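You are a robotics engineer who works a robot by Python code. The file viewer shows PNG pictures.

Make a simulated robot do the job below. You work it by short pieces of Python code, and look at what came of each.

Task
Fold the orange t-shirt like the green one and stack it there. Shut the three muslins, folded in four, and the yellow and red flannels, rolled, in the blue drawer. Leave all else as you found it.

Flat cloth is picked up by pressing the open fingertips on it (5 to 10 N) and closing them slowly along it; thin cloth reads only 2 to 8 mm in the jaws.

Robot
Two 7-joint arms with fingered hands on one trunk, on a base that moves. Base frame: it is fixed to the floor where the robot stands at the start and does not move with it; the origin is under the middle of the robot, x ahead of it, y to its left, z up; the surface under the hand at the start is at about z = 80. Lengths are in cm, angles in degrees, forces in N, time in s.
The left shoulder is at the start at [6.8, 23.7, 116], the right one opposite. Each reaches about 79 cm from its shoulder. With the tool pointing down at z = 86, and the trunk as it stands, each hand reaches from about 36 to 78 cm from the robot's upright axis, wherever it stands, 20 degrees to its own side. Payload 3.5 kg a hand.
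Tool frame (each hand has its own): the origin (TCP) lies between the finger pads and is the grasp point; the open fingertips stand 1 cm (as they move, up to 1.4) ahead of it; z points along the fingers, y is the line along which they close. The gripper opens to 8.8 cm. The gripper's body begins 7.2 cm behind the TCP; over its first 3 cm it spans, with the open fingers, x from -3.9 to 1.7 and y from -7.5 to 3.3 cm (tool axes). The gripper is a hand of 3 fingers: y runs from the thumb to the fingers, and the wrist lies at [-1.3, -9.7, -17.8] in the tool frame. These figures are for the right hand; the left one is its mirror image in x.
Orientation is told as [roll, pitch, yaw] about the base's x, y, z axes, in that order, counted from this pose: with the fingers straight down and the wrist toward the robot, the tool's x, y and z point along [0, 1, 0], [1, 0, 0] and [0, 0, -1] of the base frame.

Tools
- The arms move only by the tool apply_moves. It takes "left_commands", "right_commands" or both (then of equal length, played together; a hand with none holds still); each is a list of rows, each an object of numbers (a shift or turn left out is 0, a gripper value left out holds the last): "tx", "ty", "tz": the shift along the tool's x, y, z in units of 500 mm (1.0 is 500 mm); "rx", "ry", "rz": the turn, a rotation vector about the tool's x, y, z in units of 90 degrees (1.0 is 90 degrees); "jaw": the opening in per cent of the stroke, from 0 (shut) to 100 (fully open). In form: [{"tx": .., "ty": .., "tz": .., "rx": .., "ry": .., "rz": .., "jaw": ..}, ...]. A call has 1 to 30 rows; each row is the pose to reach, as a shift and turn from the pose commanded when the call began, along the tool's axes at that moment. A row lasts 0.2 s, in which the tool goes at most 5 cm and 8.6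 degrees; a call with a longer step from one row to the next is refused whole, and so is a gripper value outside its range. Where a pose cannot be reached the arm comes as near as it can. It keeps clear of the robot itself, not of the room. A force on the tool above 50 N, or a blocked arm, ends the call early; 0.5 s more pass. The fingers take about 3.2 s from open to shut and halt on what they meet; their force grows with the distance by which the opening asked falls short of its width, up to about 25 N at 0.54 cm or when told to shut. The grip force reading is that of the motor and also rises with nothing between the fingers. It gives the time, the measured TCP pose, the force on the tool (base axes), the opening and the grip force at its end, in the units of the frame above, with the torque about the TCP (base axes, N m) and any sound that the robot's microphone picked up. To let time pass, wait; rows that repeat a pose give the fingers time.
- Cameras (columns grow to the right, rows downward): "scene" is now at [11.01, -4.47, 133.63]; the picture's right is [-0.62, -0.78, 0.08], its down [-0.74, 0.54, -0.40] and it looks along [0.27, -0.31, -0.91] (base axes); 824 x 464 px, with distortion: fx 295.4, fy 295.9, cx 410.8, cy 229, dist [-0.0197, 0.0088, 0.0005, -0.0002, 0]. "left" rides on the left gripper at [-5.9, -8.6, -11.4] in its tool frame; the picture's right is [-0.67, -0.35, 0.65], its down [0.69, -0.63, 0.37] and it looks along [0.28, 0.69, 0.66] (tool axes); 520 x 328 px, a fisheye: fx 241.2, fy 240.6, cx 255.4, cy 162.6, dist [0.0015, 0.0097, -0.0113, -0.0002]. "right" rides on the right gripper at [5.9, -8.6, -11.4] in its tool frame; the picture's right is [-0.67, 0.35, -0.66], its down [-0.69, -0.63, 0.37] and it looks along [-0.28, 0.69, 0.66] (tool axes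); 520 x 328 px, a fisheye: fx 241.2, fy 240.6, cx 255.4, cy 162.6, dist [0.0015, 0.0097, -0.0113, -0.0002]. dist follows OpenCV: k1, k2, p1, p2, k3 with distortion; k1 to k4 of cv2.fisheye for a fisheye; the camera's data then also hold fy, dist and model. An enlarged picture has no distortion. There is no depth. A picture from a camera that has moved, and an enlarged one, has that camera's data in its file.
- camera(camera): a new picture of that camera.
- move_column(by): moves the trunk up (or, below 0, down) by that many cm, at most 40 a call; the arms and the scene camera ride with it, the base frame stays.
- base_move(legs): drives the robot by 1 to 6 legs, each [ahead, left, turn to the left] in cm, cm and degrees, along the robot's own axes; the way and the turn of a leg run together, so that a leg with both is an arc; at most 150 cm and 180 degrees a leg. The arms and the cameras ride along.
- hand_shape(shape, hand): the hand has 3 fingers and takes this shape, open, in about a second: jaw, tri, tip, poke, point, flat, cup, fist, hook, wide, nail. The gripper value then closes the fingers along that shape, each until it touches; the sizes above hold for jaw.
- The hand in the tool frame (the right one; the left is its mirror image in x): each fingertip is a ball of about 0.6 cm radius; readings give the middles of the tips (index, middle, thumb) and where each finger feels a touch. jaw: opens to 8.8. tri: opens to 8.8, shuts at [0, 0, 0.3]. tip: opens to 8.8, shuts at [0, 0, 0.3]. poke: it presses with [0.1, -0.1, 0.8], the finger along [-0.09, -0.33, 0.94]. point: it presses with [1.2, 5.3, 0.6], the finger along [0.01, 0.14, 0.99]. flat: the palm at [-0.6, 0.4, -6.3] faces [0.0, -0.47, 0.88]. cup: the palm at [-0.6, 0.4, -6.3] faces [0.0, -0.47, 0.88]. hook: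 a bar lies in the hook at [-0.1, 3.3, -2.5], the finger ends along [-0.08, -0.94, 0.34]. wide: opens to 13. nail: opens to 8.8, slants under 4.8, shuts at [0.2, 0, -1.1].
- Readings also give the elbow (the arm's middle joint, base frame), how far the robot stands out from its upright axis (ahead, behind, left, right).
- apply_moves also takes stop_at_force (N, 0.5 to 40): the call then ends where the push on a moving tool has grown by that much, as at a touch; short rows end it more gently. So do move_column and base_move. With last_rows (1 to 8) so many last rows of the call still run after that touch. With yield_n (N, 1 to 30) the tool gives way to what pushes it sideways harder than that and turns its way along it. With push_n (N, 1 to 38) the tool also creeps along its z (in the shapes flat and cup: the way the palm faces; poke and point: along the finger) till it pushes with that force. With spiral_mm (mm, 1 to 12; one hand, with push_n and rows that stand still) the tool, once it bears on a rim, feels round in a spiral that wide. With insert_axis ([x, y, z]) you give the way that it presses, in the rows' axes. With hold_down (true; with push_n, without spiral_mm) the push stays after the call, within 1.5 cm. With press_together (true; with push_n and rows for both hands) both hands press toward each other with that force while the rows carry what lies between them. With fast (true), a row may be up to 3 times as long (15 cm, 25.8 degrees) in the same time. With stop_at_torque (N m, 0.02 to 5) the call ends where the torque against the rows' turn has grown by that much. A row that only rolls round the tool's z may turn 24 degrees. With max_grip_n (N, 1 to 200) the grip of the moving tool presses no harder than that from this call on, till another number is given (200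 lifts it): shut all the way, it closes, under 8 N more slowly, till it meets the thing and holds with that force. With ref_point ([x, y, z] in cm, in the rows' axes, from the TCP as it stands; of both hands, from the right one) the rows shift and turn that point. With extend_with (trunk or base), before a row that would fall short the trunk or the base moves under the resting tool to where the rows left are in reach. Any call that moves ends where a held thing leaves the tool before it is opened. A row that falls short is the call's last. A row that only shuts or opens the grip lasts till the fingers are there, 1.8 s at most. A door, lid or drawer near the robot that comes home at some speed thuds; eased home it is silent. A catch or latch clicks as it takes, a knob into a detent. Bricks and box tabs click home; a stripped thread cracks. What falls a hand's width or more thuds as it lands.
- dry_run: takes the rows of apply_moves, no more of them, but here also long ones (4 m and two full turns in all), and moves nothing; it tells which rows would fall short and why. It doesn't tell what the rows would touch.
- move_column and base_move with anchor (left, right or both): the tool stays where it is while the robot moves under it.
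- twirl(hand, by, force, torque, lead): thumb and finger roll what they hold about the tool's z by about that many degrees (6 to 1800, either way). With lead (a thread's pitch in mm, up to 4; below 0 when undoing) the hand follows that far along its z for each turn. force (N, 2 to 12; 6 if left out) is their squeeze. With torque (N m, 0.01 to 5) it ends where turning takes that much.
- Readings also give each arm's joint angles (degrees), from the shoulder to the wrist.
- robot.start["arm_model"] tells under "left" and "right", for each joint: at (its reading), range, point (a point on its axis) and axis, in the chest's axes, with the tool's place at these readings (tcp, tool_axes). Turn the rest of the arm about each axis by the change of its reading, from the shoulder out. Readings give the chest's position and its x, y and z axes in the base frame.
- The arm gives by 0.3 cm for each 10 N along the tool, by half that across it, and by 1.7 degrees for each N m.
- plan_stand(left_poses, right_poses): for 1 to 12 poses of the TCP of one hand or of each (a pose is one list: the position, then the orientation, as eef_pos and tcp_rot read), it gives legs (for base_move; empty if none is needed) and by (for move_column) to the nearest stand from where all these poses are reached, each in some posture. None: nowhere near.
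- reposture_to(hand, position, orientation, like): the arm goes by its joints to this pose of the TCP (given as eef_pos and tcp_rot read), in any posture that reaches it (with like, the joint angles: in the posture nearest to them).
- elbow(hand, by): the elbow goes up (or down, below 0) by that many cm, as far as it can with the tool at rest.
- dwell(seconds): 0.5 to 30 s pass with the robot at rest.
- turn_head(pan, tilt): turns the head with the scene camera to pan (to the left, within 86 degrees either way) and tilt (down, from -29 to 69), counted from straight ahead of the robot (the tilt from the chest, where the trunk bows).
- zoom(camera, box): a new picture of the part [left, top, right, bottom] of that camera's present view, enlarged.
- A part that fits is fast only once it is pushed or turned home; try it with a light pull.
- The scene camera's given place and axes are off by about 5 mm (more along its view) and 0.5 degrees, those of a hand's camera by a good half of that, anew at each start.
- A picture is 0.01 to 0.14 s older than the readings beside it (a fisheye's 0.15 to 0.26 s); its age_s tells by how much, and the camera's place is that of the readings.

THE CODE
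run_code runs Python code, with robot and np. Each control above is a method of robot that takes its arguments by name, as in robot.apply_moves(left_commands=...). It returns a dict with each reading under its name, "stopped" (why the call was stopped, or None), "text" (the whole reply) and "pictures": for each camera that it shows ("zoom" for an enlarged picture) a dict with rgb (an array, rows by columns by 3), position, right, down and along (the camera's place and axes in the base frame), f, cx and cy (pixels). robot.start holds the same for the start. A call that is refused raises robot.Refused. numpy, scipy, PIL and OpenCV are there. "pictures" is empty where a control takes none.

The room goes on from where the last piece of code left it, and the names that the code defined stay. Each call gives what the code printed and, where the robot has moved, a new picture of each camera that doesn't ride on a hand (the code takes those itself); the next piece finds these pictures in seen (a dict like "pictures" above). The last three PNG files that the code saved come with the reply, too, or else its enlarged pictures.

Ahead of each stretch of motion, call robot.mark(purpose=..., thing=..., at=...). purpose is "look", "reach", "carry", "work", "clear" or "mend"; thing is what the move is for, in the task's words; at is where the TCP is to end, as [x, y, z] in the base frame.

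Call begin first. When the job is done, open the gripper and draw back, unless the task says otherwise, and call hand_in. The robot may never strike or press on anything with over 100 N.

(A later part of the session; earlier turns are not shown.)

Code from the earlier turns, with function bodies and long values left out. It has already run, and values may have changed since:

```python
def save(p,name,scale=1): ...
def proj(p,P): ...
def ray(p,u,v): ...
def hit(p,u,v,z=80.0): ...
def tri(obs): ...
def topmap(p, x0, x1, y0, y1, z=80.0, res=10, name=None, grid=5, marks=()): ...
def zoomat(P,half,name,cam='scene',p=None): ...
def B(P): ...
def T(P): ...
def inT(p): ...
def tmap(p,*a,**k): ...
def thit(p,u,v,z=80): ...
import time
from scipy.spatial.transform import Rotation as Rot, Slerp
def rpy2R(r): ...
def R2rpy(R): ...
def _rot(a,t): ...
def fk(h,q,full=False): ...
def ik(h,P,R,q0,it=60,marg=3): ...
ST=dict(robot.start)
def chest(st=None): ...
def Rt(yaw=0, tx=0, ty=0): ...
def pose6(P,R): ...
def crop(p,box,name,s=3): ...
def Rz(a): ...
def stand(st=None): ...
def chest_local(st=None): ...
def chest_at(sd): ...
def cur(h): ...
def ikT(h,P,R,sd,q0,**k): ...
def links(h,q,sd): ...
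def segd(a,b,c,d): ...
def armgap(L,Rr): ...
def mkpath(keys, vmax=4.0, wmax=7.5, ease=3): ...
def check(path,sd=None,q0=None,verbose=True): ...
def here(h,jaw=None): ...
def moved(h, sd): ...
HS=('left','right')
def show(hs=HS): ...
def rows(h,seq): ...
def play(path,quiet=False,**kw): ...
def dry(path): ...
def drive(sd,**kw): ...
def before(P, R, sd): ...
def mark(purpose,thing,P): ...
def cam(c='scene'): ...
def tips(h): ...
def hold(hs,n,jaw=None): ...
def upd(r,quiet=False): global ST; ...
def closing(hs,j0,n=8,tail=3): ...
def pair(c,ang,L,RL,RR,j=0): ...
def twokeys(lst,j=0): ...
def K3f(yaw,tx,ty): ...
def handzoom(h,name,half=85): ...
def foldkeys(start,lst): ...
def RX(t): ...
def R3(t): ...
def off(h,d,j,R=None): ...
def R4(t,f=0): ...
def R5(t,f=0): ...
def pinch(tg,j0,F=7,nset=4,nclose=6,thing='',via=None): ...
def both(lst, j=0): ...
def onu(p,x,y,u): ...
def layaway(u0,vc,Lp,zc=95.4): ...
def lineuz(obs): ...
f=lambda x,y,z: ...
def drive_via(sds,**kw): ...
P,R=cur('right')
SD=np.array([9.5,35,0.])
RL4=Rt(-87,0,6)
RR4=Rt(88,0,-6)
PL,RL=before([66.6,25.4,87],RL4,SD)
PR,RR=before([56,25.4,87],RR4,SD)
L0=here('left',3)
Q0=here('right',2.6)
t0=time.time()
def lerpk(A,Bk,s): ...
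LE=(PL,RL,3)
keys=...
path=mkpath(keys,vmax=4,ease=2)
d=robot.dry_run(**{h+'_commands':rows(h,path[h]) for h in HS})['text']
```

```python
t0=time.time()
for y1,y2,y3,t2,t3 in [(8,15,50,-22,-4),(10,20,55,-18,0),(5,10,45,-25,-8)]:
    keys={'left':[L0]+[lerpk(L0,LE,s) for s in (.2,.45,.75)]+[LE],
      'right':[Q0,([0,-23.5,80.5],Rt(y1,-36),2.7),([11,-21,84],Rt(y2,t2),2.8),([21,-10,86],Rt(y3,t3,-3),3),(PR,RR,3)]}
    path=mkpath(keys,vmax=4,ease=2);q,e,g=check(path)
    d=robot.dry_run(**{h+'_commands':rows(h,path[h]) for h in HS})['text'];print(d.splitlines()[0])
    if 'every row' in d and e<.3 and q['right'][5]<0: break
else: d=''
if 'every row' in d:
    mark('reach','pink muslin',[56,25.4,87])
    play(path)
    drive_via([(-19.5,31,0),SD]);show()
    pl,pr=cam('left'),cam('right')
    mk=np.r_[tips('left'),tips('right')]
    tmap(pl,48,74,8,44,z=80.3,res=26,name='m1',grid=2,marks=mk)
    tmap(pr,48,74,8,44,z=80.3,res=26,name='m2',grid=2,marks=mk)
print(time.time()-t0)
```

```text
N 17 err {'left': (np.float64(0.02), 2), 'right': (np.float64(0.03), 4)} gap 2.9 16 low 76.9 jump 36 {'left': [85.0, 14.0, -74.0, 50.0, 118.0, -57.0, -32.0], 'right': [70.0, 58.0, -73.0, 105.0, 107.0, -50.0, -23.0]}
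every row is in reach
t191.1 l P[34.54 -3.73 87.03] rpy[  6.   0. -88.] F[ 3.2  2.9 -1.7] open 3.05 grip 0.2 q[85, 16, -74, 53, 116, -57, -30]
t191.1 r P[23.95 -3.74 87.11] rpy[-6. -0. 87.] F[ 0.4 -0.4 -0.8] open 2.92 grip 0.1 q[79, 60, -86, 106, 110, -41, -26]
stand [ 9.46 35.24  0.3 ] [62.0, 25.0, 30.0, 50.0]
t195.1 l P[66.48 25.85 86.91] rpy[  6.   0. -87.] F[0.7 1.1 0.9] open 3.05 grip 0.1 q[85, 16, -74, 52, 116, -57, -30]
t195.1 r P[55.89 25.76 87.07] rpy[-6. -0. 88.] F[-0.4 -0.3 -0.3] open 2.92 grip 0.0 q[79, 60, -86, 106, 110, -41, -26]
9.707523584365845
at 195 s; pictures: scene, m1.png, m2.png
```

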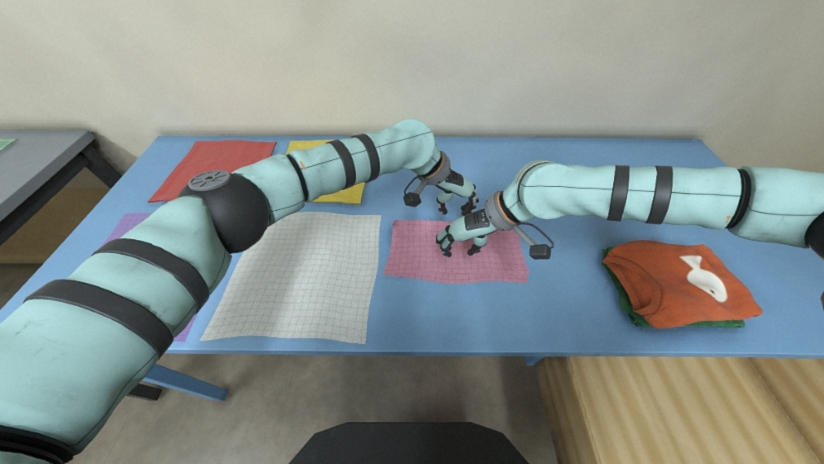

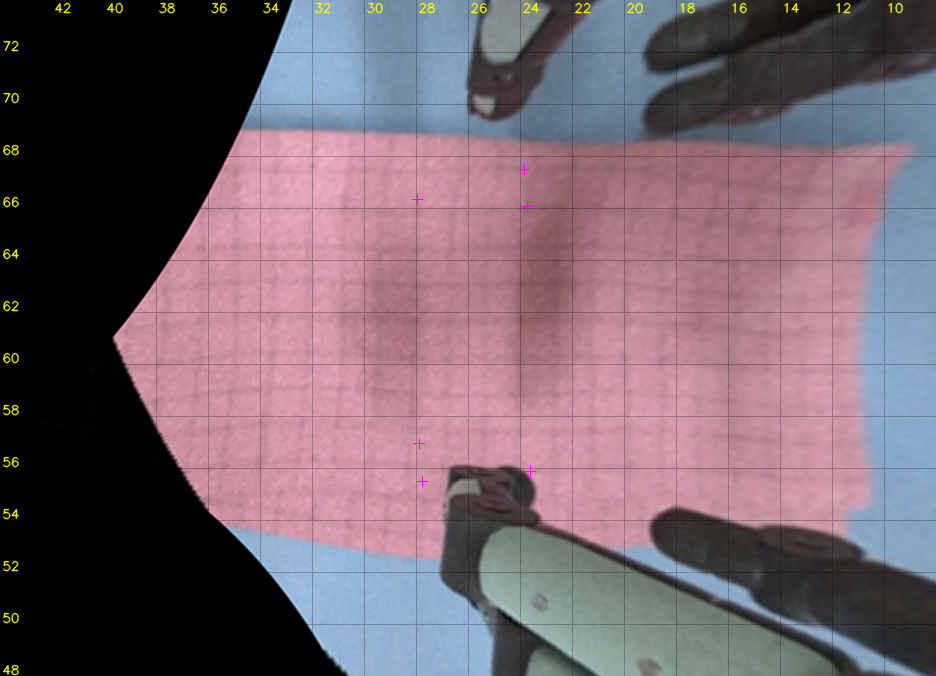

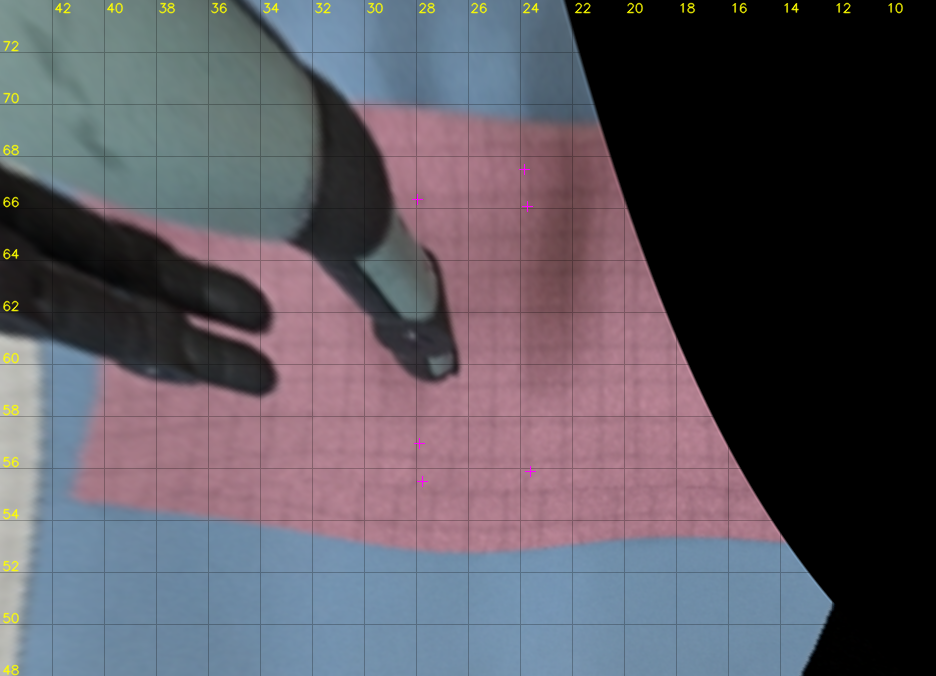

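```python
t0=time.time()
RL4=Rt(-90,0,6);RR4=Rt(89,0,-6)
pinch({'left':([66.8,25.2,81.05],RL4),'right':([56.2,25.7,81.05],RR4)},3.0,thing='pink muslin')
handzoom('left','l',110);handzoom('right','r',110)
z=zoomat(B([60,24,81]),100,None);tmap(z,48,74,8,44,z=80.3,res=26,name='m1',grid=2)
print(time.time()-t0)
```

```text
t199.8 l P[66.62 25.15 80.94] rpy[  6.  -0. -90.] F[-2.1  1.8  6.2] open 0.75 grip 24.8 q[80, 5, -69, 33, 118, -58, -48]
t199.8 r P[56.14 25.79 80.96] rpy[-6. -0. 89.] F[2.3 0.4 7.4] open 0.55 grip 24.5 q[72, 55, -85, 98, 108, -38, -33]
left [[66.34, 24.45, 80.65], [67.63, 24.43, 80.85], [66.58, 25.66, 80.85]]
right [[55.53, 26.36, 80.57], [57.06, 26.49, 80.85], [56.07, 25.44, 80.9]]
27.669814348220825
at 200 s; pictures: scene, l.png, r.png, m1.png
```

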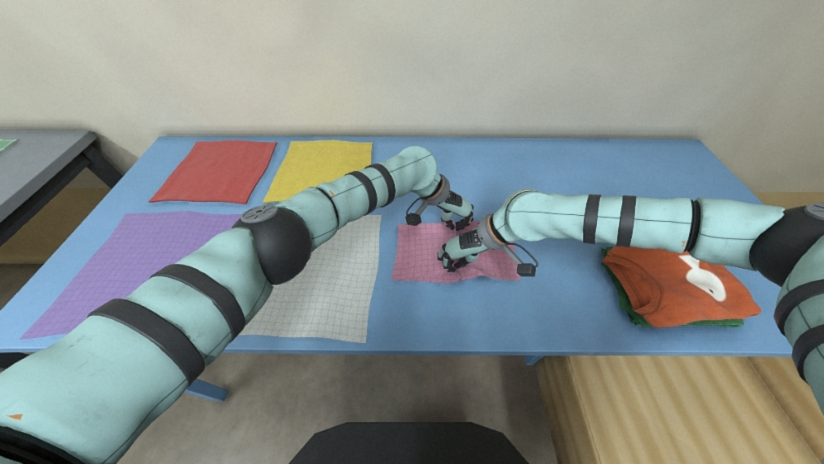

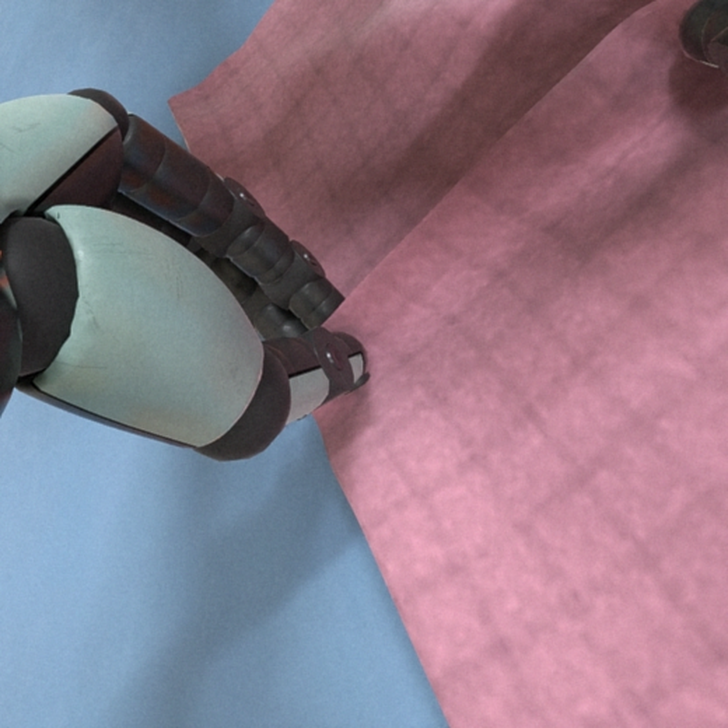

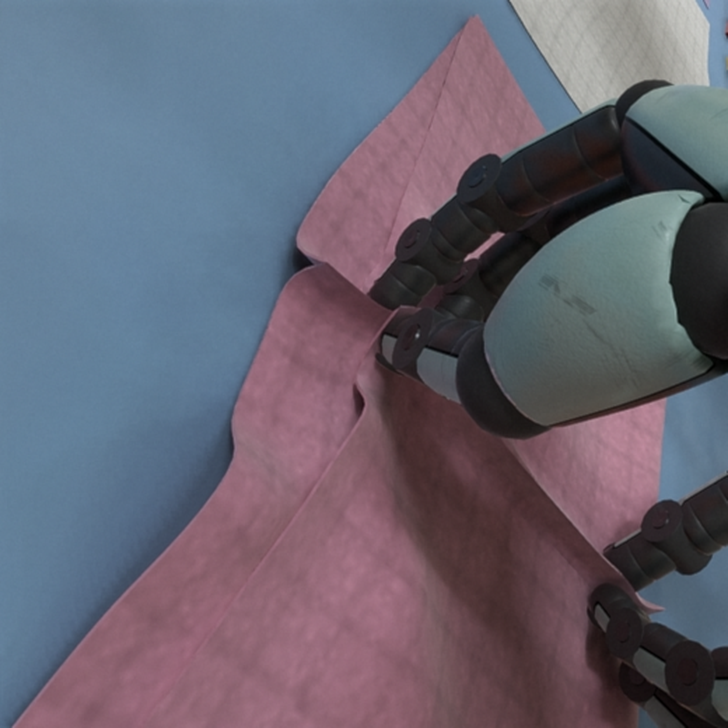

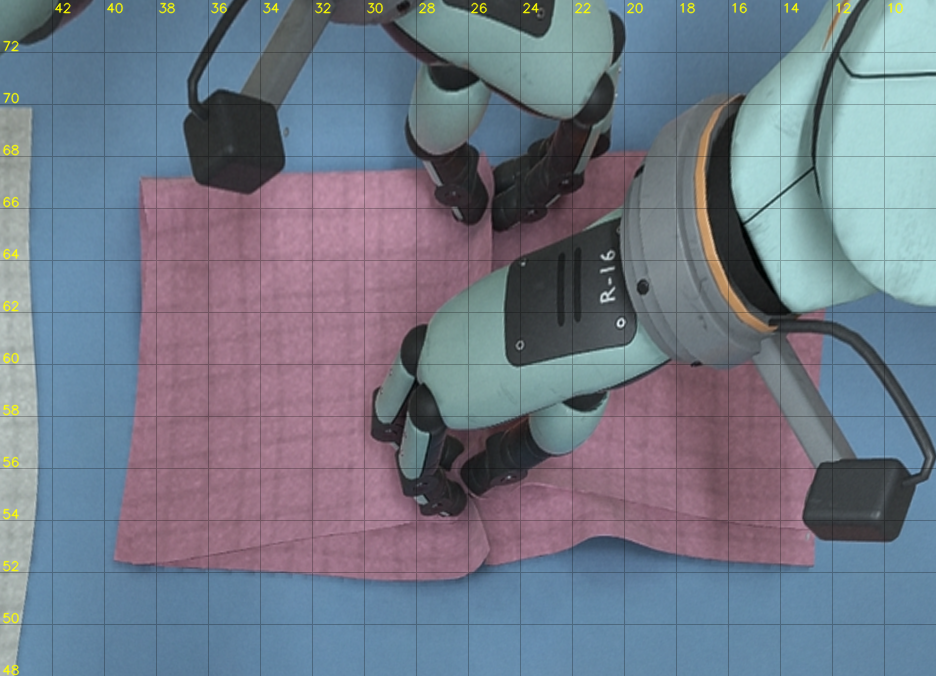

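```python
t0=time.time()
RL5=Rt(-88,0,8);RR5=Rt(88,0,-8)
k=both([(-.3,0.5,88,{'left':RL4,'right':RR4}),(-2,3,95,{'left':RL5,'right':RR5}),(-5.3,9.5,99,{'left':RL5,'right':RR5})])
for i in (1,2,3): k['left'][i][0][1]+=0.21*i
path=mkpath(k,vmax=3,ease=2);check(path)
mark('work','pink muslin',path['right'][-1][0])
play(path)
zoomat(B([55,34,92]),130,'z');save(cam('left'),'l',1.5);pr=cam('right');save(pr,'r',1.5)
print(time.time()-t0)
```

```text
N 9 err {'left': (np.float64(0.02), 0), 'right': (np.float64(0.0), 4)} gap 2.7 0 low 90.8 jump 9 {'left': [89.0, 43.0, -71.0, 89.0, 117.0, -63.0, -13.0], 'right': [99.0, 55.0, -85.0, 117.0, 104.0, -46.0, 7.0]}
t202.8 l P[61.39 35.41 98.75] rpy[  8.   0. -88.] F[0.3 2.6 1.4] open 0.1 grip 24.7 q[89, 44, -70, 91, 116, -63, -12]
t202.8 r P[50.8  35.31 98.54] rpy[-8.  0. 88.] F[ 0.4 -1.6 -0.5] open 0.25 grip 24.8 q[99, 54, -85, 118, 103, -47, 8]
27.79564642906189
at 204 s; pictures: scene, z.png, l.png, r.png
```

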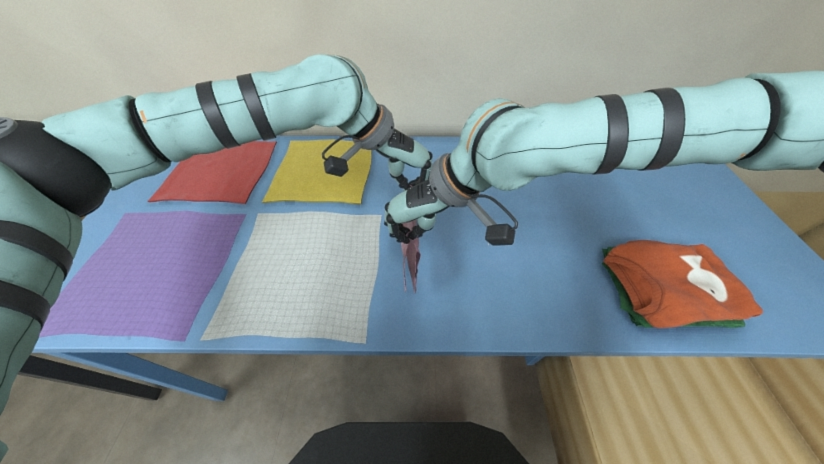

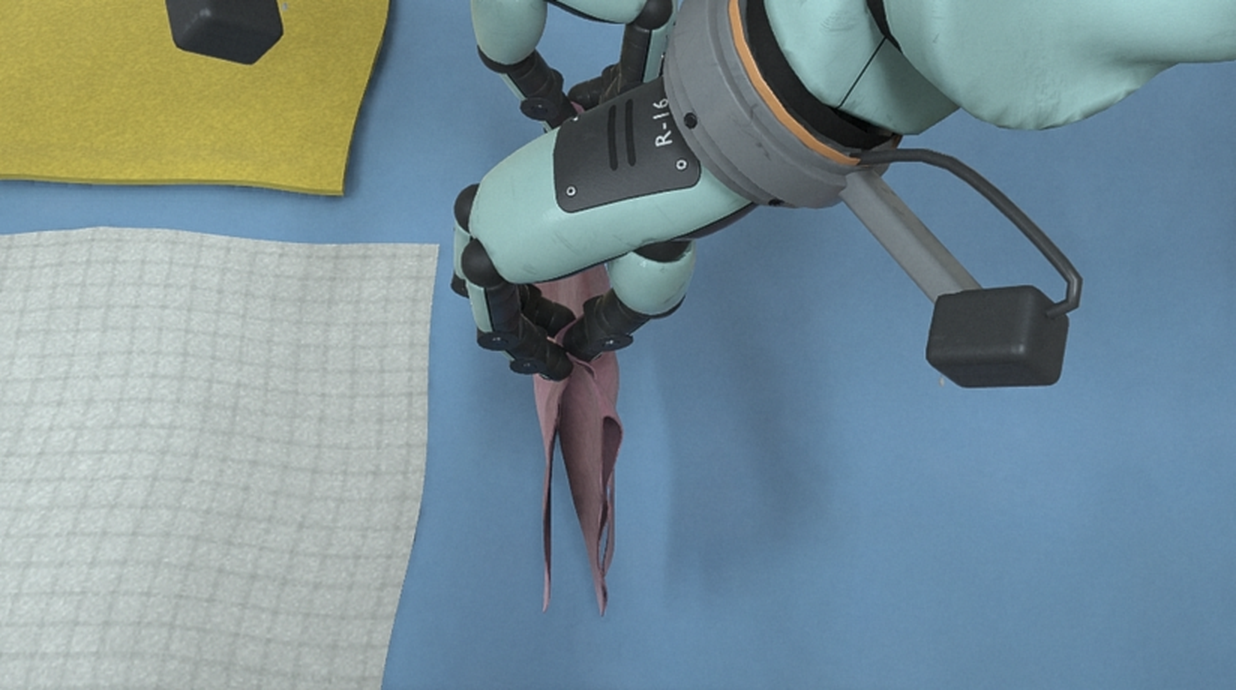

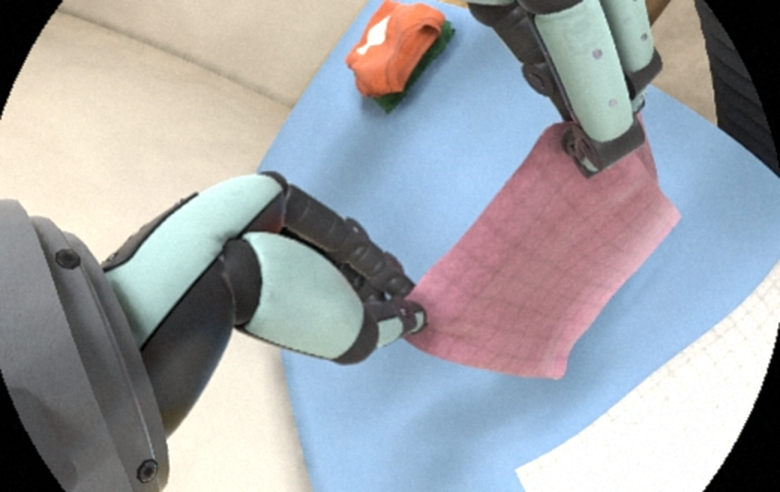

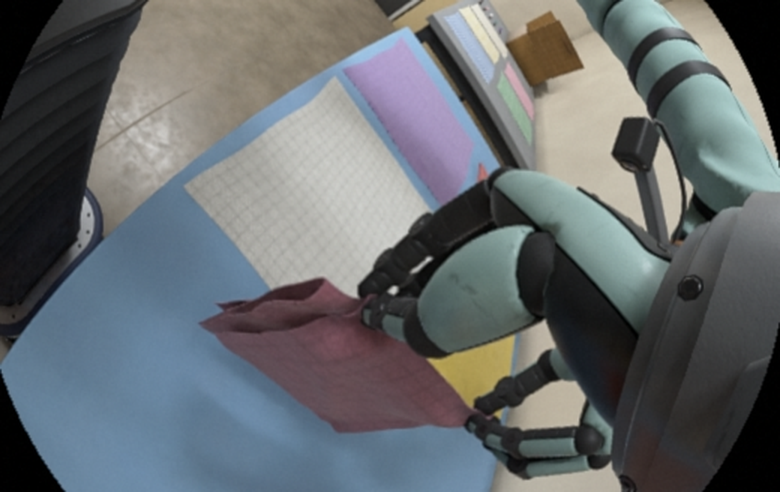

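```python
t0=time.time()
def RD(t,f=9): return {'left':RX(t*.6)@Rt(-86,0,f+2),'right':RX(t)@Rt(88,0,-f)}
def drawer_keys(un,sep,v0,zf=60.0,L=14.3,sg=-1):
    # touch down at v0, lay toward sg*v
    pts=[(v0-sg*0.5,zf+L+9,0),(v0-sg*0.8,zf+L+2.5,0),(v0+sg*0.3,zf+L,0),(v0+sg*3.2,zf+L-2.8,3),(v0+sg*8.2,zf+6.8,8),(v0+sg*12.6,zf+2.8,13),(v0+sg*14,zf+1.6,15)]
    return {h:[(np.array([un+(sep if h=='left' else 0),v,z]),RD(-sg*t)[h],0) for v,z,t in pts] for h in HS}
SDD=np.array([-21.5,-19,0.])
sep=cur('left')[0][0]-cur('right')[0][0]
K=drawer_keys(18.8,sep,-1.5)
path=mkpath({h:[(*moved(h,SDD)[:2],0)]+K[h] for h in HS},vmax=2.4,ease=2);q,e,g=check(path,SDD)
print(np.round(links('left',q['left'],SDD),1),np.round(links('right',q['right'],SDD),1))
```

```text
N 24 err {'left': (np.float64(0.02), 0), 'right': (np.float64(0.01), 23)} gap 2.6 11 low 67.1 jump 8 {'left': [57.0, 16.0, -77.0, 47.0, 92.0, -37.0, -48.0], 'right': [63.0, 21.0, -111.0, 66.0, 49.0, 14.0, -0.0]}
[[-14.8   5.1 115.8]
 [  8.3   6.7  96.4]
 [ 26.6  -8.9  80.6]
 [ 28.7 -14.8  69.9]
 [ 29.4 -15.5  61.6]
 [ 20.8  -9.2  72.8]] [[-14.7 -42.4 116. ]
 [  9.7 -46.1  98.5]
 [ 16.9 -29.4  76.3]
 [ 18.5 -19.5  68.9]
 [ 18.8 -15.5  61.6]
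 [ 10.9 -26.2  69.4]]
at 204 s; pictures: none, as the robot has not moved
```

```python
def trace(h,seq,sd=None,q0=None):
    sd=stand() if sd is None else sd;q=np.array(ST[h+'_joint angles'] if q0 is None else q0,float);out=[]
    for P,R,_ in seq:
        q,e=ikT(h,P,R,sd,q);out.append(np.r_[q,e*10])
    return np.round(np.array(out)).astype(int)
for tr in (0,-.4):
    def RD(t,f=9): return {'left':RX(t*.6)@Rt(-86,0,f+2),'right':RX(t*tr)@Rt(90,0,-f+2)}
    K=drawer_keys(18.8,sep,-1.5)
    path=mkpath({h:[(*moved(h,SDD)[:2],0)]+K[h] for h in HS},vmax=2.4,ease=2);q,e,g=check(path,SDD)
    print(trace('right',path['right'],SDD)[::4])
```

```text
N 24 err {'left': (np.float64(0.02), 0), 'right': (np.float64(0.02), 22)} gap 1.8 23 low 69.9 jump 7 {'left': [57.0, 16.0, -77.0, 47.0, 92.0, -37.0, -48.0], 'right': [67.0, 18.0, -109.0, 68.0, 86.0, -10.0, -25.0]}
[[  99   52  -85  117  102  -47    9    0]
 [  99   35  -87  106   93  -45   17    0]
 [  94   20  -90   92   86  -43   17    0]
 [  85   10  -94   78   80  -36   11    0]
 [  76   11  -98   73   75  -29    3    0]
 [  69   16 -102   72   74  -19   -8    0]]
N 24 err {'left': (np.float64(0.02), 0), 'right': (np.float64(0.02), 23)} gap 1.7 23 low 70.5 jump 7 {'left': [57.0, 16.0, -77.0, 47.0, 92.0, -37.0, -48.0], 'right': [67.0, 17.0, -106.0, 68.0, 77.0, -20.0, -12.0]}
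[[  99   52  -85  117  102  -47    9    0]
 [  99   35  -87  106   93  -45   17    0]
 [  94   20  -90   92   86  -43   17    0]
 [  85   10  -94   78   80  -36   11    0]
 [  76   10  -98   73   75  -30    4    0]
 [  70   15 -102   71   74  -24   -4    0]]
at 204 s; pictures: none, as the robot has not moved
```

```python
t0=time.time()
def RD(t,f=9): return {'left':RX(t*.2)@Rt(-86,0,f+1),'right':RX(-t*.2)@Rt(90,0,-f+1)}
mark('carry','pink muslin',[19,-19,98.5])
drive_via([(-18,31,0),(-21.8,10,0),SDD]);show()
upd(robot.turn_head(pan=0,tilt=55),True)
p=cam();tmap(p,0,45,-52,12,z=76,res=16,name='m1')
K=drawer_keys(18.8,sep,-1.5)
path=mkpath({h:[here(h,0)]+K[h] for h in HS},vmax=2.4,ease=2);q,e,g=check(path);dry(path)
save(cam('right'),'r',1.5)
print(time.time()-t0)
```

```text
stand [-21.65 -18.71   0.3 ] [56.0, 26.0, 40.0, 44.0]
t209.6 l P[ 30.88 -18.81  98.79] rpy[  8.   0. -88.] F[ 1.3  2.3 -1. ] open 0.12 grip 25.0 q[89, 44, -70, 91, 116, -63, -12]
t209.6 r P[ 20.3  -18.81  98.56] rpy[-8.  0. 88.] F[ 0.3 -1.3 -1.2] open 0.25 grip 25.0 q[99, 54, -85, 118, 103, -47, 8]
N 24 err {'left': (np.float64(0.02), 21), 'right': (np.float64(0.01), 20)} gap 2.2 23 low 69.9 jump 7 {'left': [54.0, 17.0, -72.0, 47.0, 100.0, -37.0, -59.0], 'right': [67.0, 18.0, -108.0, 70.0, 69.0, -15.0, -6.0]}
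dry: every row is in reach
left fingertips at the last pose, as now bent (base frame): [[26.0, -20.8, 61.2], [27.2, -20.6, 61.6], [26.3, -19.8, 61.4]]
right fingertips at the last pose, as now bent (base frame): [[15.8, -17.8, 61.3], [17.3, -18.0, 61.5], [16.2, -18.6, 61.7]]
41.451382637023926
at 212 s; pictures: scene, m1.png, r.png
```

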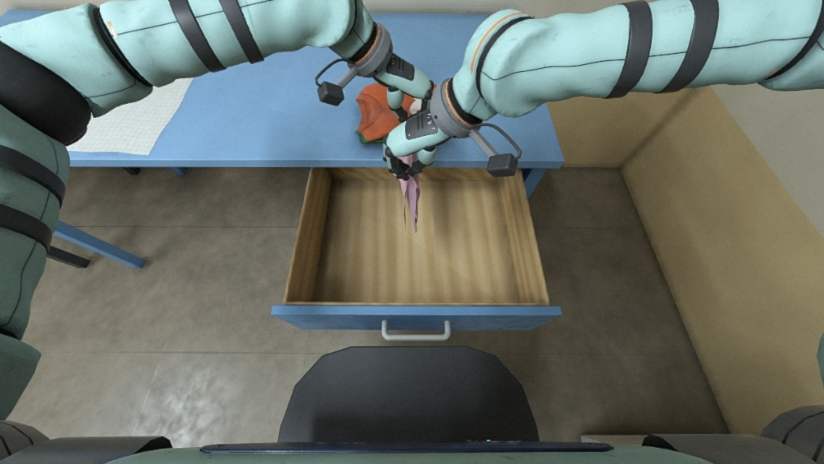

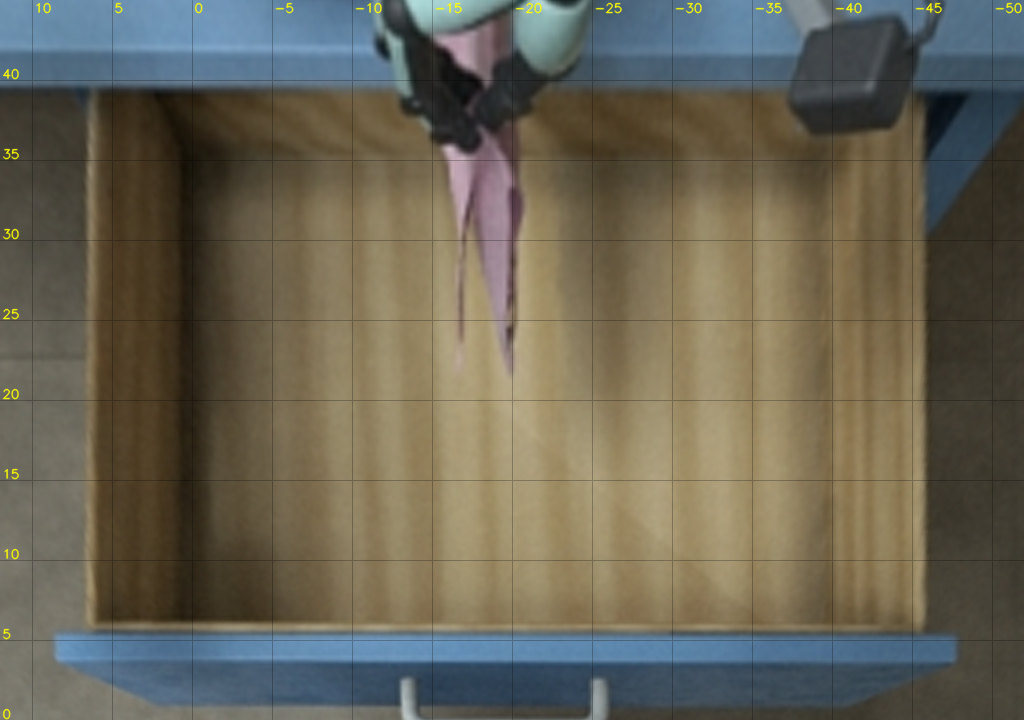

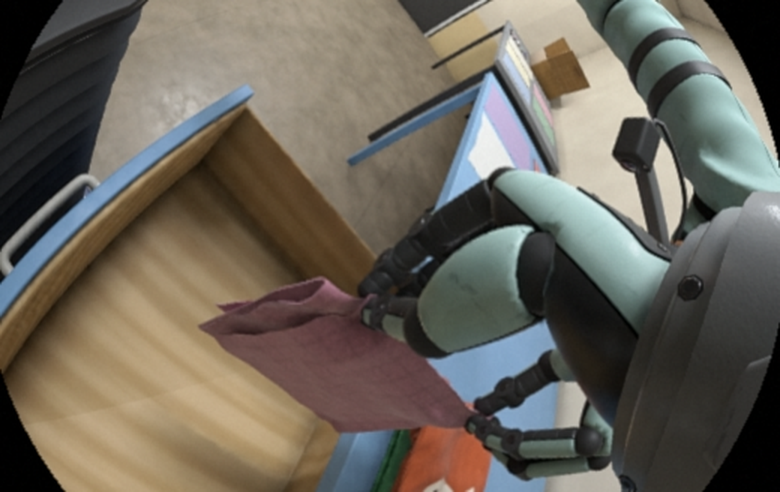

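```python
t0=time.time()
pr=cam('right');q_=inT(pr);d=ray(q_,205/1.5,158/1.5);print('corner',q_['position']+d*(5.6-q_['position'][1])/d[1]);d=ray(q_,245/1.5,107/1.5);print('top corner',q_['position']+d*(5.6-q_['position'][1])/d[1])
ZF=60.6
K=drawer_keys(18.8,sep,-1.5,zf=ZF)
path=mkpath({h:[here(h,0)]+K[h][:2] for h in HS},vmax=2.6,ease=3);q,e,g=check(path)
mark('carry','pink muslin',K['right'][-1][0])
play(path)
zoomat(B([22,-8,66]),150,'z');save(cam('left'),'l',1.5);save(cam('right'),'r',1.5)
print(time.time()-t0)
```

```text
corner [ 7.25309331  5.6        62.64882431]
top corner [ 6.73096842  5.6        76.21268815]
N 14 err {'left': (np.float64(0.01), 0), 'right': (np.float64(0.01), 0)} gap 2.5 10 low 85.3 jump 5 {'left': [55.0, 56.0, -67.0, 88.0, 111.0, -47.0, -50.0], 'right': [83.0, 9.0, -95.0, 77.0, 75.0, -35.0, 13.0]}
t215.8 l P[29.39 -0.79 77.4 ] rpy[ 10.   0. -86.] F[0.4 3.3 0.1] open 0.12 grip 25.0 q[55, 56, -66, 89, 110, -48, -48]
t215.8 r P[18.84 -0.73 77.41] rpy[-8.  0. 90.] F[ 0.6 -0.1 -1.2] open 0.25 grip 25.4 q[83, 9, -95, 78, 74, -35, 14]
30.994596481323242
at 216 s; pictures: scene, z.png, l.png, r.png
```

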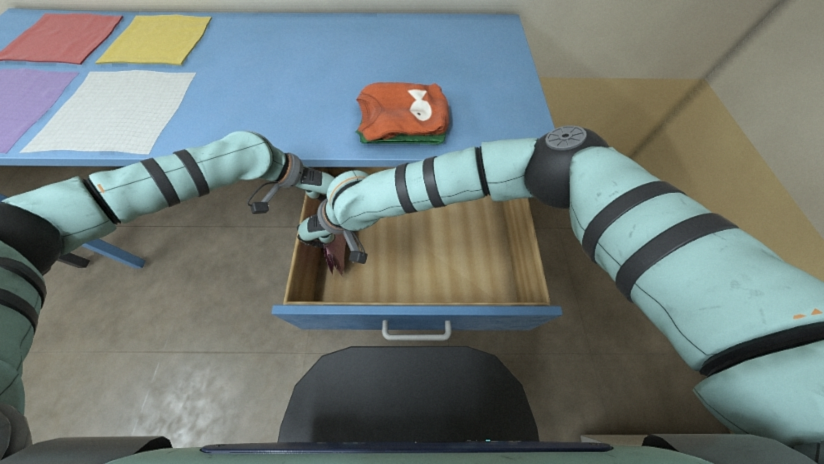

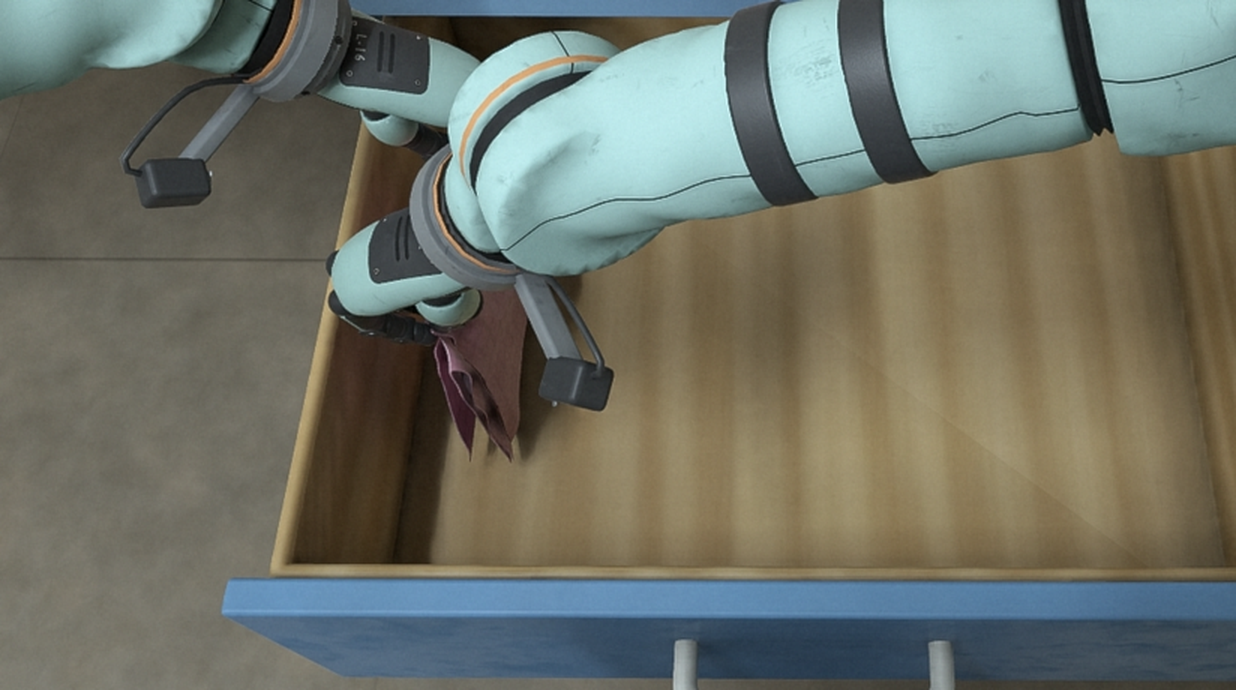

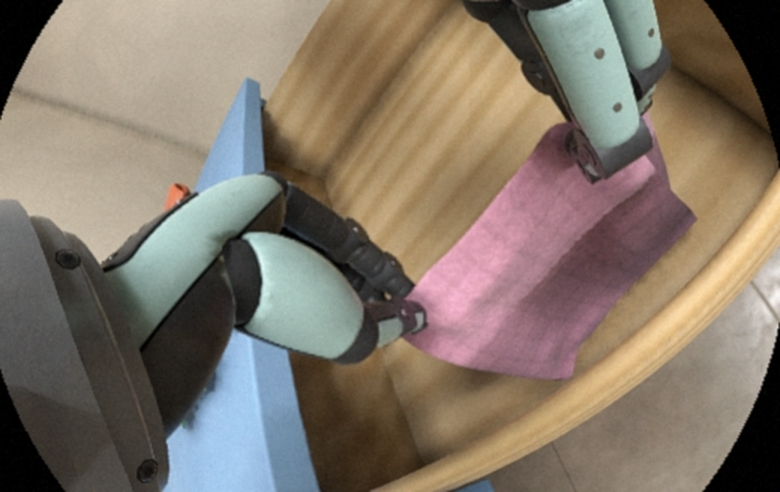

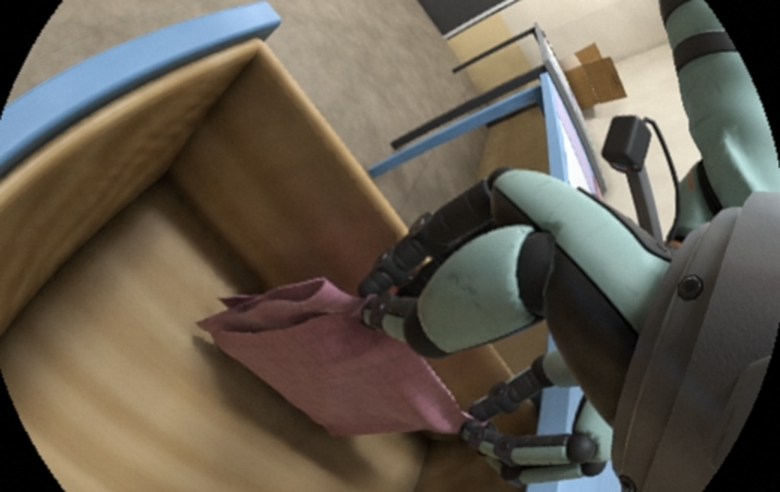

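```python
t0=time.time()
pr2=cam('right');c1=T(tri([(pr,205/1.5,158/1.5),(pr2,168/1.5,175/1.5)]));print(c1,T(tri([(pr,245/1.5,107/1.5),(pr2,261/1.5,48/1.5)])))
q_=inT(pr2);d=ray(q_,168/1.5,175/1.5);c2=q_['position']+d*(5.6-q_['position'][1])/d[1];print(c2)
ZF=float(np.clip((c1[2]+c2[2]+60.8)/3,60.3,62))
print(ZF)
K=drawer_keys(18.8,sep,-1.5,zf=ZF)
path=mkpath({h:[here(h,0)]+K[h][2:] for h in HS},vmax=1.8,ease=2);q,e,g=check(path)
mark('carry','pink muslin',K['right'][-1][0])
n=len(path['left'])-3
play({h:path[h][:n] for h in HS},quiet=True)
play({h:path[h][n:] for h in HS},stop_at_force=6)
zoomat(B([22,-8,62]),110,'z');save(cam('left'),'l',1.5);save(cam('right'),'r',1.5)
print(time.time()-t0)
```

```text
[ 7.92553681  2.38343452 67.11802853] [ 6.87320633  5.05137622 76.81539245]
[ 7.09812978  5.6        61.20798078]
62.0
N 13 err {'left': (np.float64(0.01), 11), 'right': (np.float64(0.01), 11)} gap 2.2 12 low 71.9 jump 4 {'left': [55.0, 21.0, -73.0, 54.0, 96.0, -38.0, -51.0], 'right': [68.0, 21.0, -106.0, 76.0, 65.0, -18.0, -1.0]}
t221.4 l P[ 29.48 -15.37  63.58] rpy[ 10.   3. -86.] F[ 0.2  2.2 -0.3] open 0.12 grip 25.2 q[55, 22, -73, 55, 96, -38, -51]
t221.4 r P[ 18.88 -15.51  63.54] rpy[-7.  3. 90.] F[ 2.2 -1.   0.1] open 0.25 grip 24.2 q[68, 21, -105, 75, 67, -18, -3]
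34.85155391693115
at 221 s; pictures: scene, z.png, l.png, r.png
```

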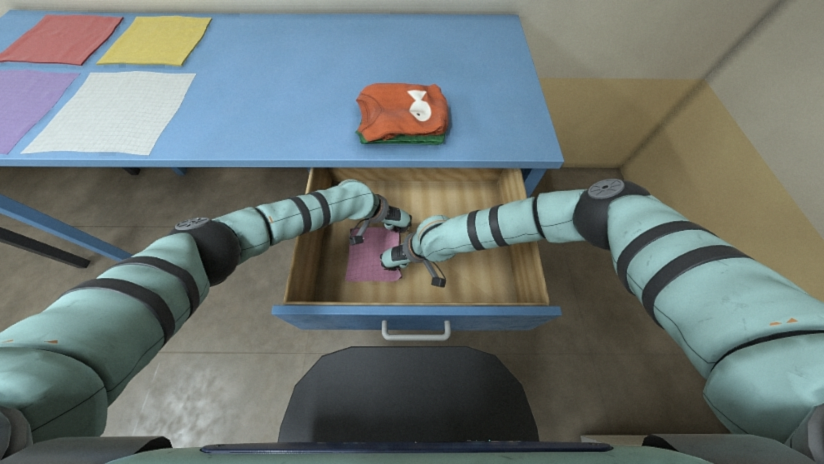

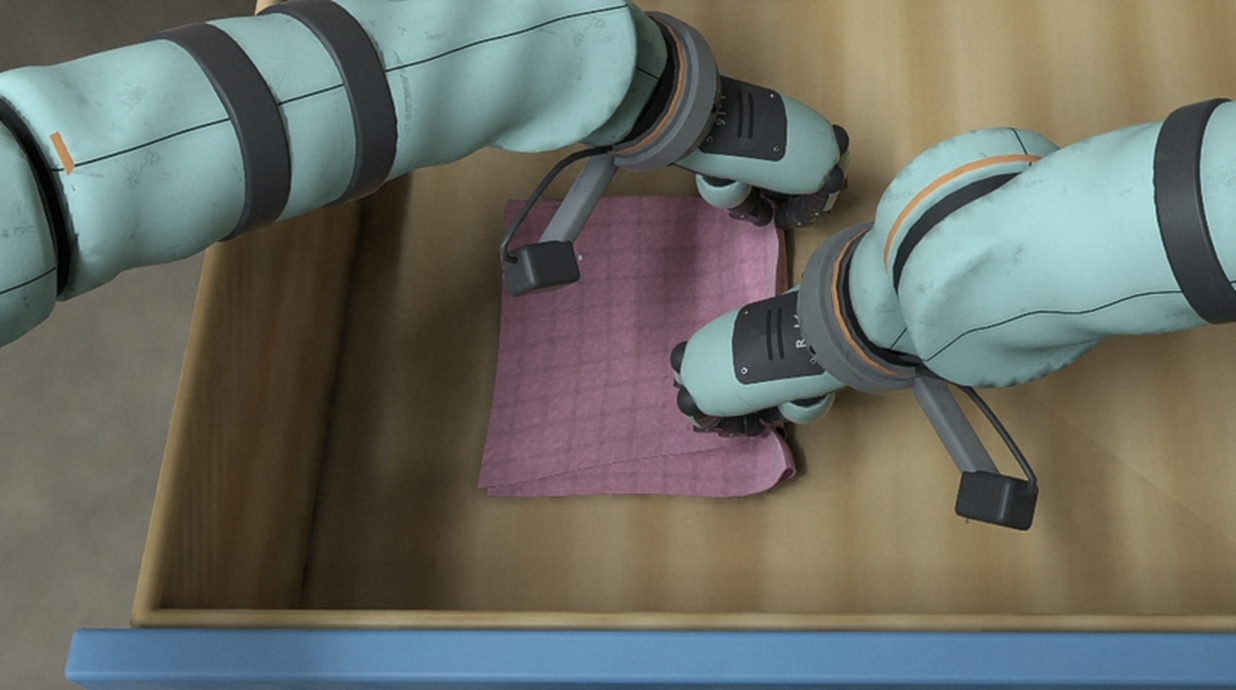

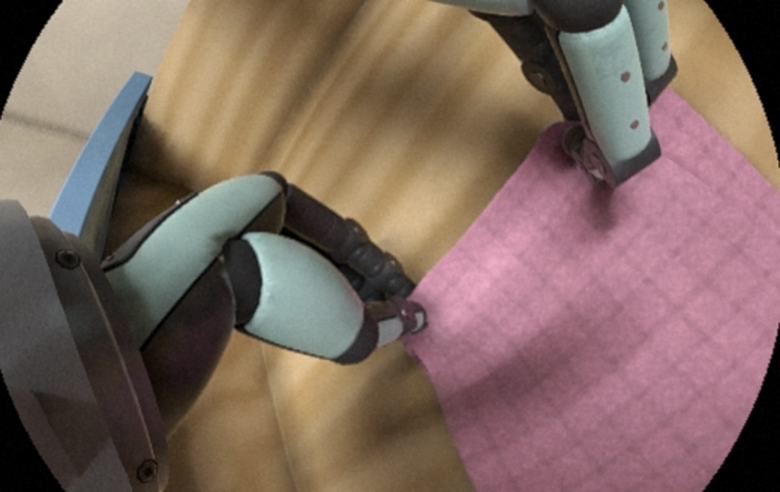

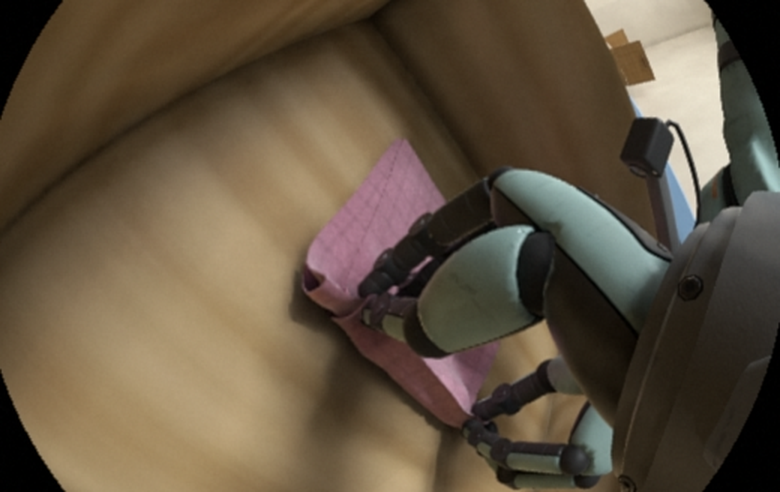

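```python
t0=time.time()
pr2=cam('right');zz=zoomat(B([22,-8,62]),110,None)
print(T(tri([(pr2,403/1.5,140/1.5),(zz,480/1.5,488/1.5)])))
q_=inT(pr2);d=ray(q_,368/1.5,18/1.5);print(q_['position']+d*(5.6-q_['position'][1])/d[1],q_['position']+d*(6.8-q_['position'][0])/d[0])
st={h:here(h,0) for h in HS}
mark('clear','pink muslin',[20,-16,88])
path={h:[off(h,[0,-0.5,-0.9],0),off(h,[0,-0.5,-0.9],2.2),off(h,[0,-0.9,0.6],2.3),off(h,[0,-1.2,3],2.5)] for h in HS}
play(path)
zz=zoomat(B([22,-8,62]),110,'z')
save(cam('right'),'r',1.5)
print(time.time()-t0)
```

```text
[15.78351923 -1.89554768 61.0834912 ]
[ 6.84406191  5.6        61.13210193] [ 6.8         5.86709682 61.00942611]
t223.3 l P[ 29.44 -16.58  66.51] rpy[ 10.   3. -86.] F[ 0.8  0.6 -1.6] open 2.65 grip 0.0 q[59, 24, -77, 62, 92, -38, -41]
t223.3 r P[ 18.77 -16.69  66.59] rpy[-8.  3. 90.] F[ 0.  -1.5 -2.4] open 2.62 grip 0.0 q[69, 27, -102, 84, 64, -24, 2]
11.589962005615234
at 223 s; pictures: scene, z.png, r.png
```

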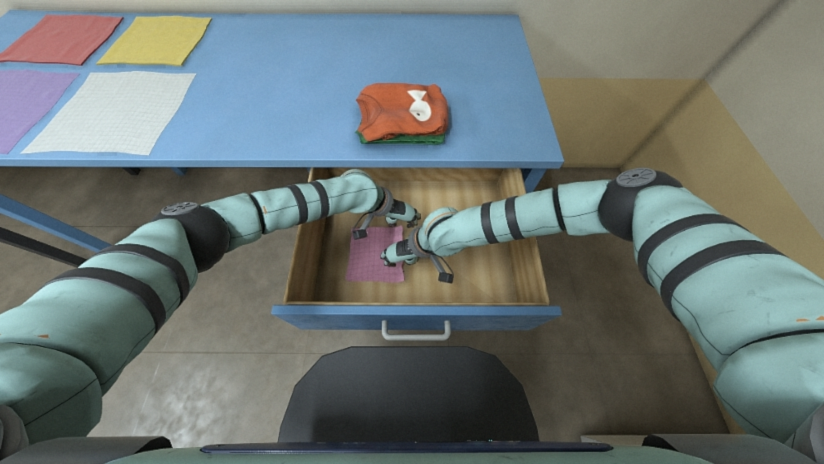

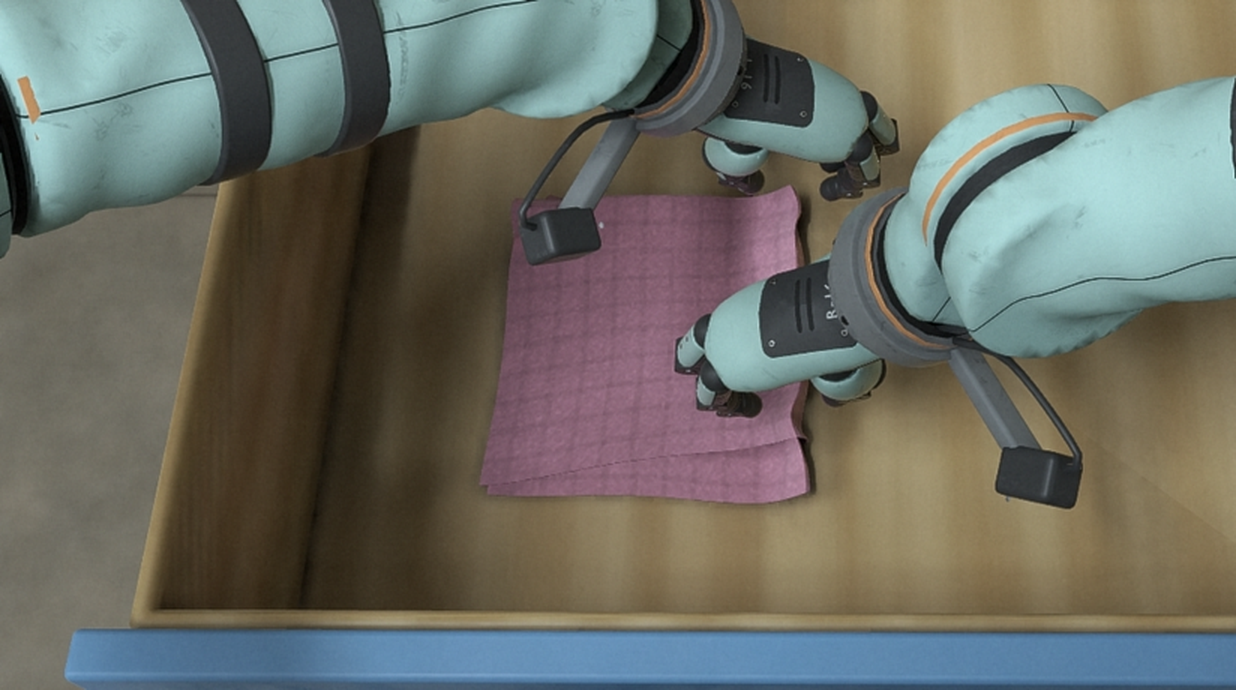

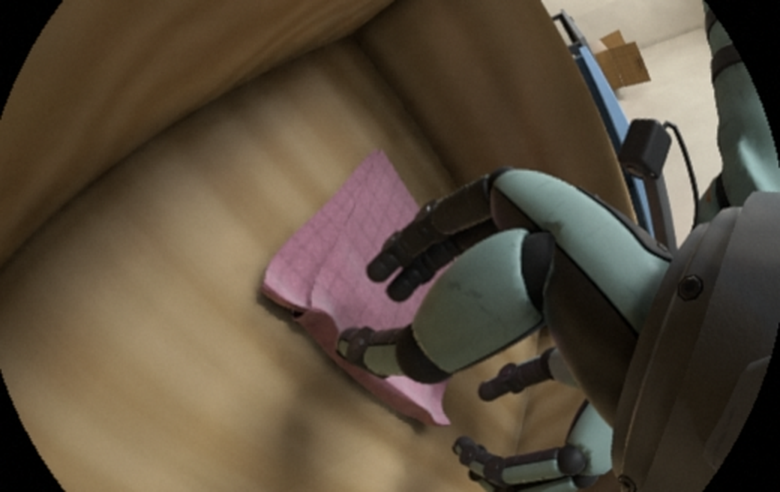

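```python
t0=time.time()
def out_to_side(SD,PLt,PRt,j=3):
    PL,RL=before(PLt,Rt(0),SD);PR,RR=before(PRt,Rt(0),SD)
    L0=here('left',j);Q0=here('right',j)
    keys={'left':[L0,(L0[0]*[1,1,0]+[0,1,78],Rt(-80,0,8),j),(L0[0]*[1,0,0]+[-1,(L0[0][1]+PL[1])/2+1,85],Rt(-45,0,4),j),(PL,RL,j)],
          'right':[Q0,(Q0[0]*[1,1,0]+[0.5,-1,78],Rt(84,0,-6),j),(Q0[0]*[1,0,0]+[3,(Q0[0][1]+PR[1])/2-1,85],Rt(45,0,-3),j),(PR,RR,j)]}
    return mkpath(keys,vmax=4,ease=2)
SDW=np.array([7,57.4,0.])
path=out_to_side(SDW,[55,70.8,86.5],[55,44.1,86.5]);q,e,g=check(path)
d=robot.dry_run(**{h+'_commands':rows(h,path[h]) for h in HS})['text'];print(d.splitlines()[0])
if 'every row' in d and e<.5:
    mark('reach','white muslin',[55,44.1,86.5])
    play(path)
    drive_via([(-21.8,10,0),(-17,33,0),SDW]);show()
    pl,pr=cam('left'),cam('right')
    tmap(pl,36,76,38,78,z=80.1,res=22,name='m1',grid=2)
    tmap(pr,36,76,38,78,z=80.1,res=22,name='m2',grid=2)
    z=zoomat(B([54,57,80]),140,None);tmap(z,36,76,38,78,z=80.1,res=22,name='m3',grid=2)
print(time.time()-t0)
```

```text
N 16 err {'left': (np.float64(0.02), 4), 'right': (np.float64(0.01), 4)} gap 2.4 0 low 76.7 jump 13 {'left': [62.0, 53.0, -68.0, 120.0, 62.0, -96.0, 112.0], 'right': [68.0, 55.0, -75.0, 120.0, 61.0, -91.0, 114.0]}
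every row is in reach
t227.0 l P[26.39 -5.05 86.56] rpy[0. 0. 0.] F[ 2.6  1.5 -0.4] open 3.02 grip 0.1 q[62, 54, -67, 121, 62, -97, 112]
t227.0 r P[ 26.32 -31.69  86.57] rpy[-0.  0.  0.] F[ 0.4 -1.   0.5] open 2.95 grip 0.0 q[69, 55, -76, 121, 62, -93, 116]
stand [ 7.77 58.17  0.1 ] [53.0, 26.0, 48.0, 48.0]
t232.6 l P[55.51 71.94 86.57] rpy[0. 0. 0.] F[0.3 1.7 0.5] open 3.02 grip 0.1 q[62, 54, -67, 121, 62, -97, 112]
t232.6 r P[55.43 45.32 86.5 ] rpy[-0.  0.  0.] F[ 0.4 -0.3 -0.1] open 2.95 grip 0.0 q[69, 55, -76, 121, 62, -93, 116]
11.124601125717163
at 233 s; pictures: scene, m1.png, m2.png, m3.png
```

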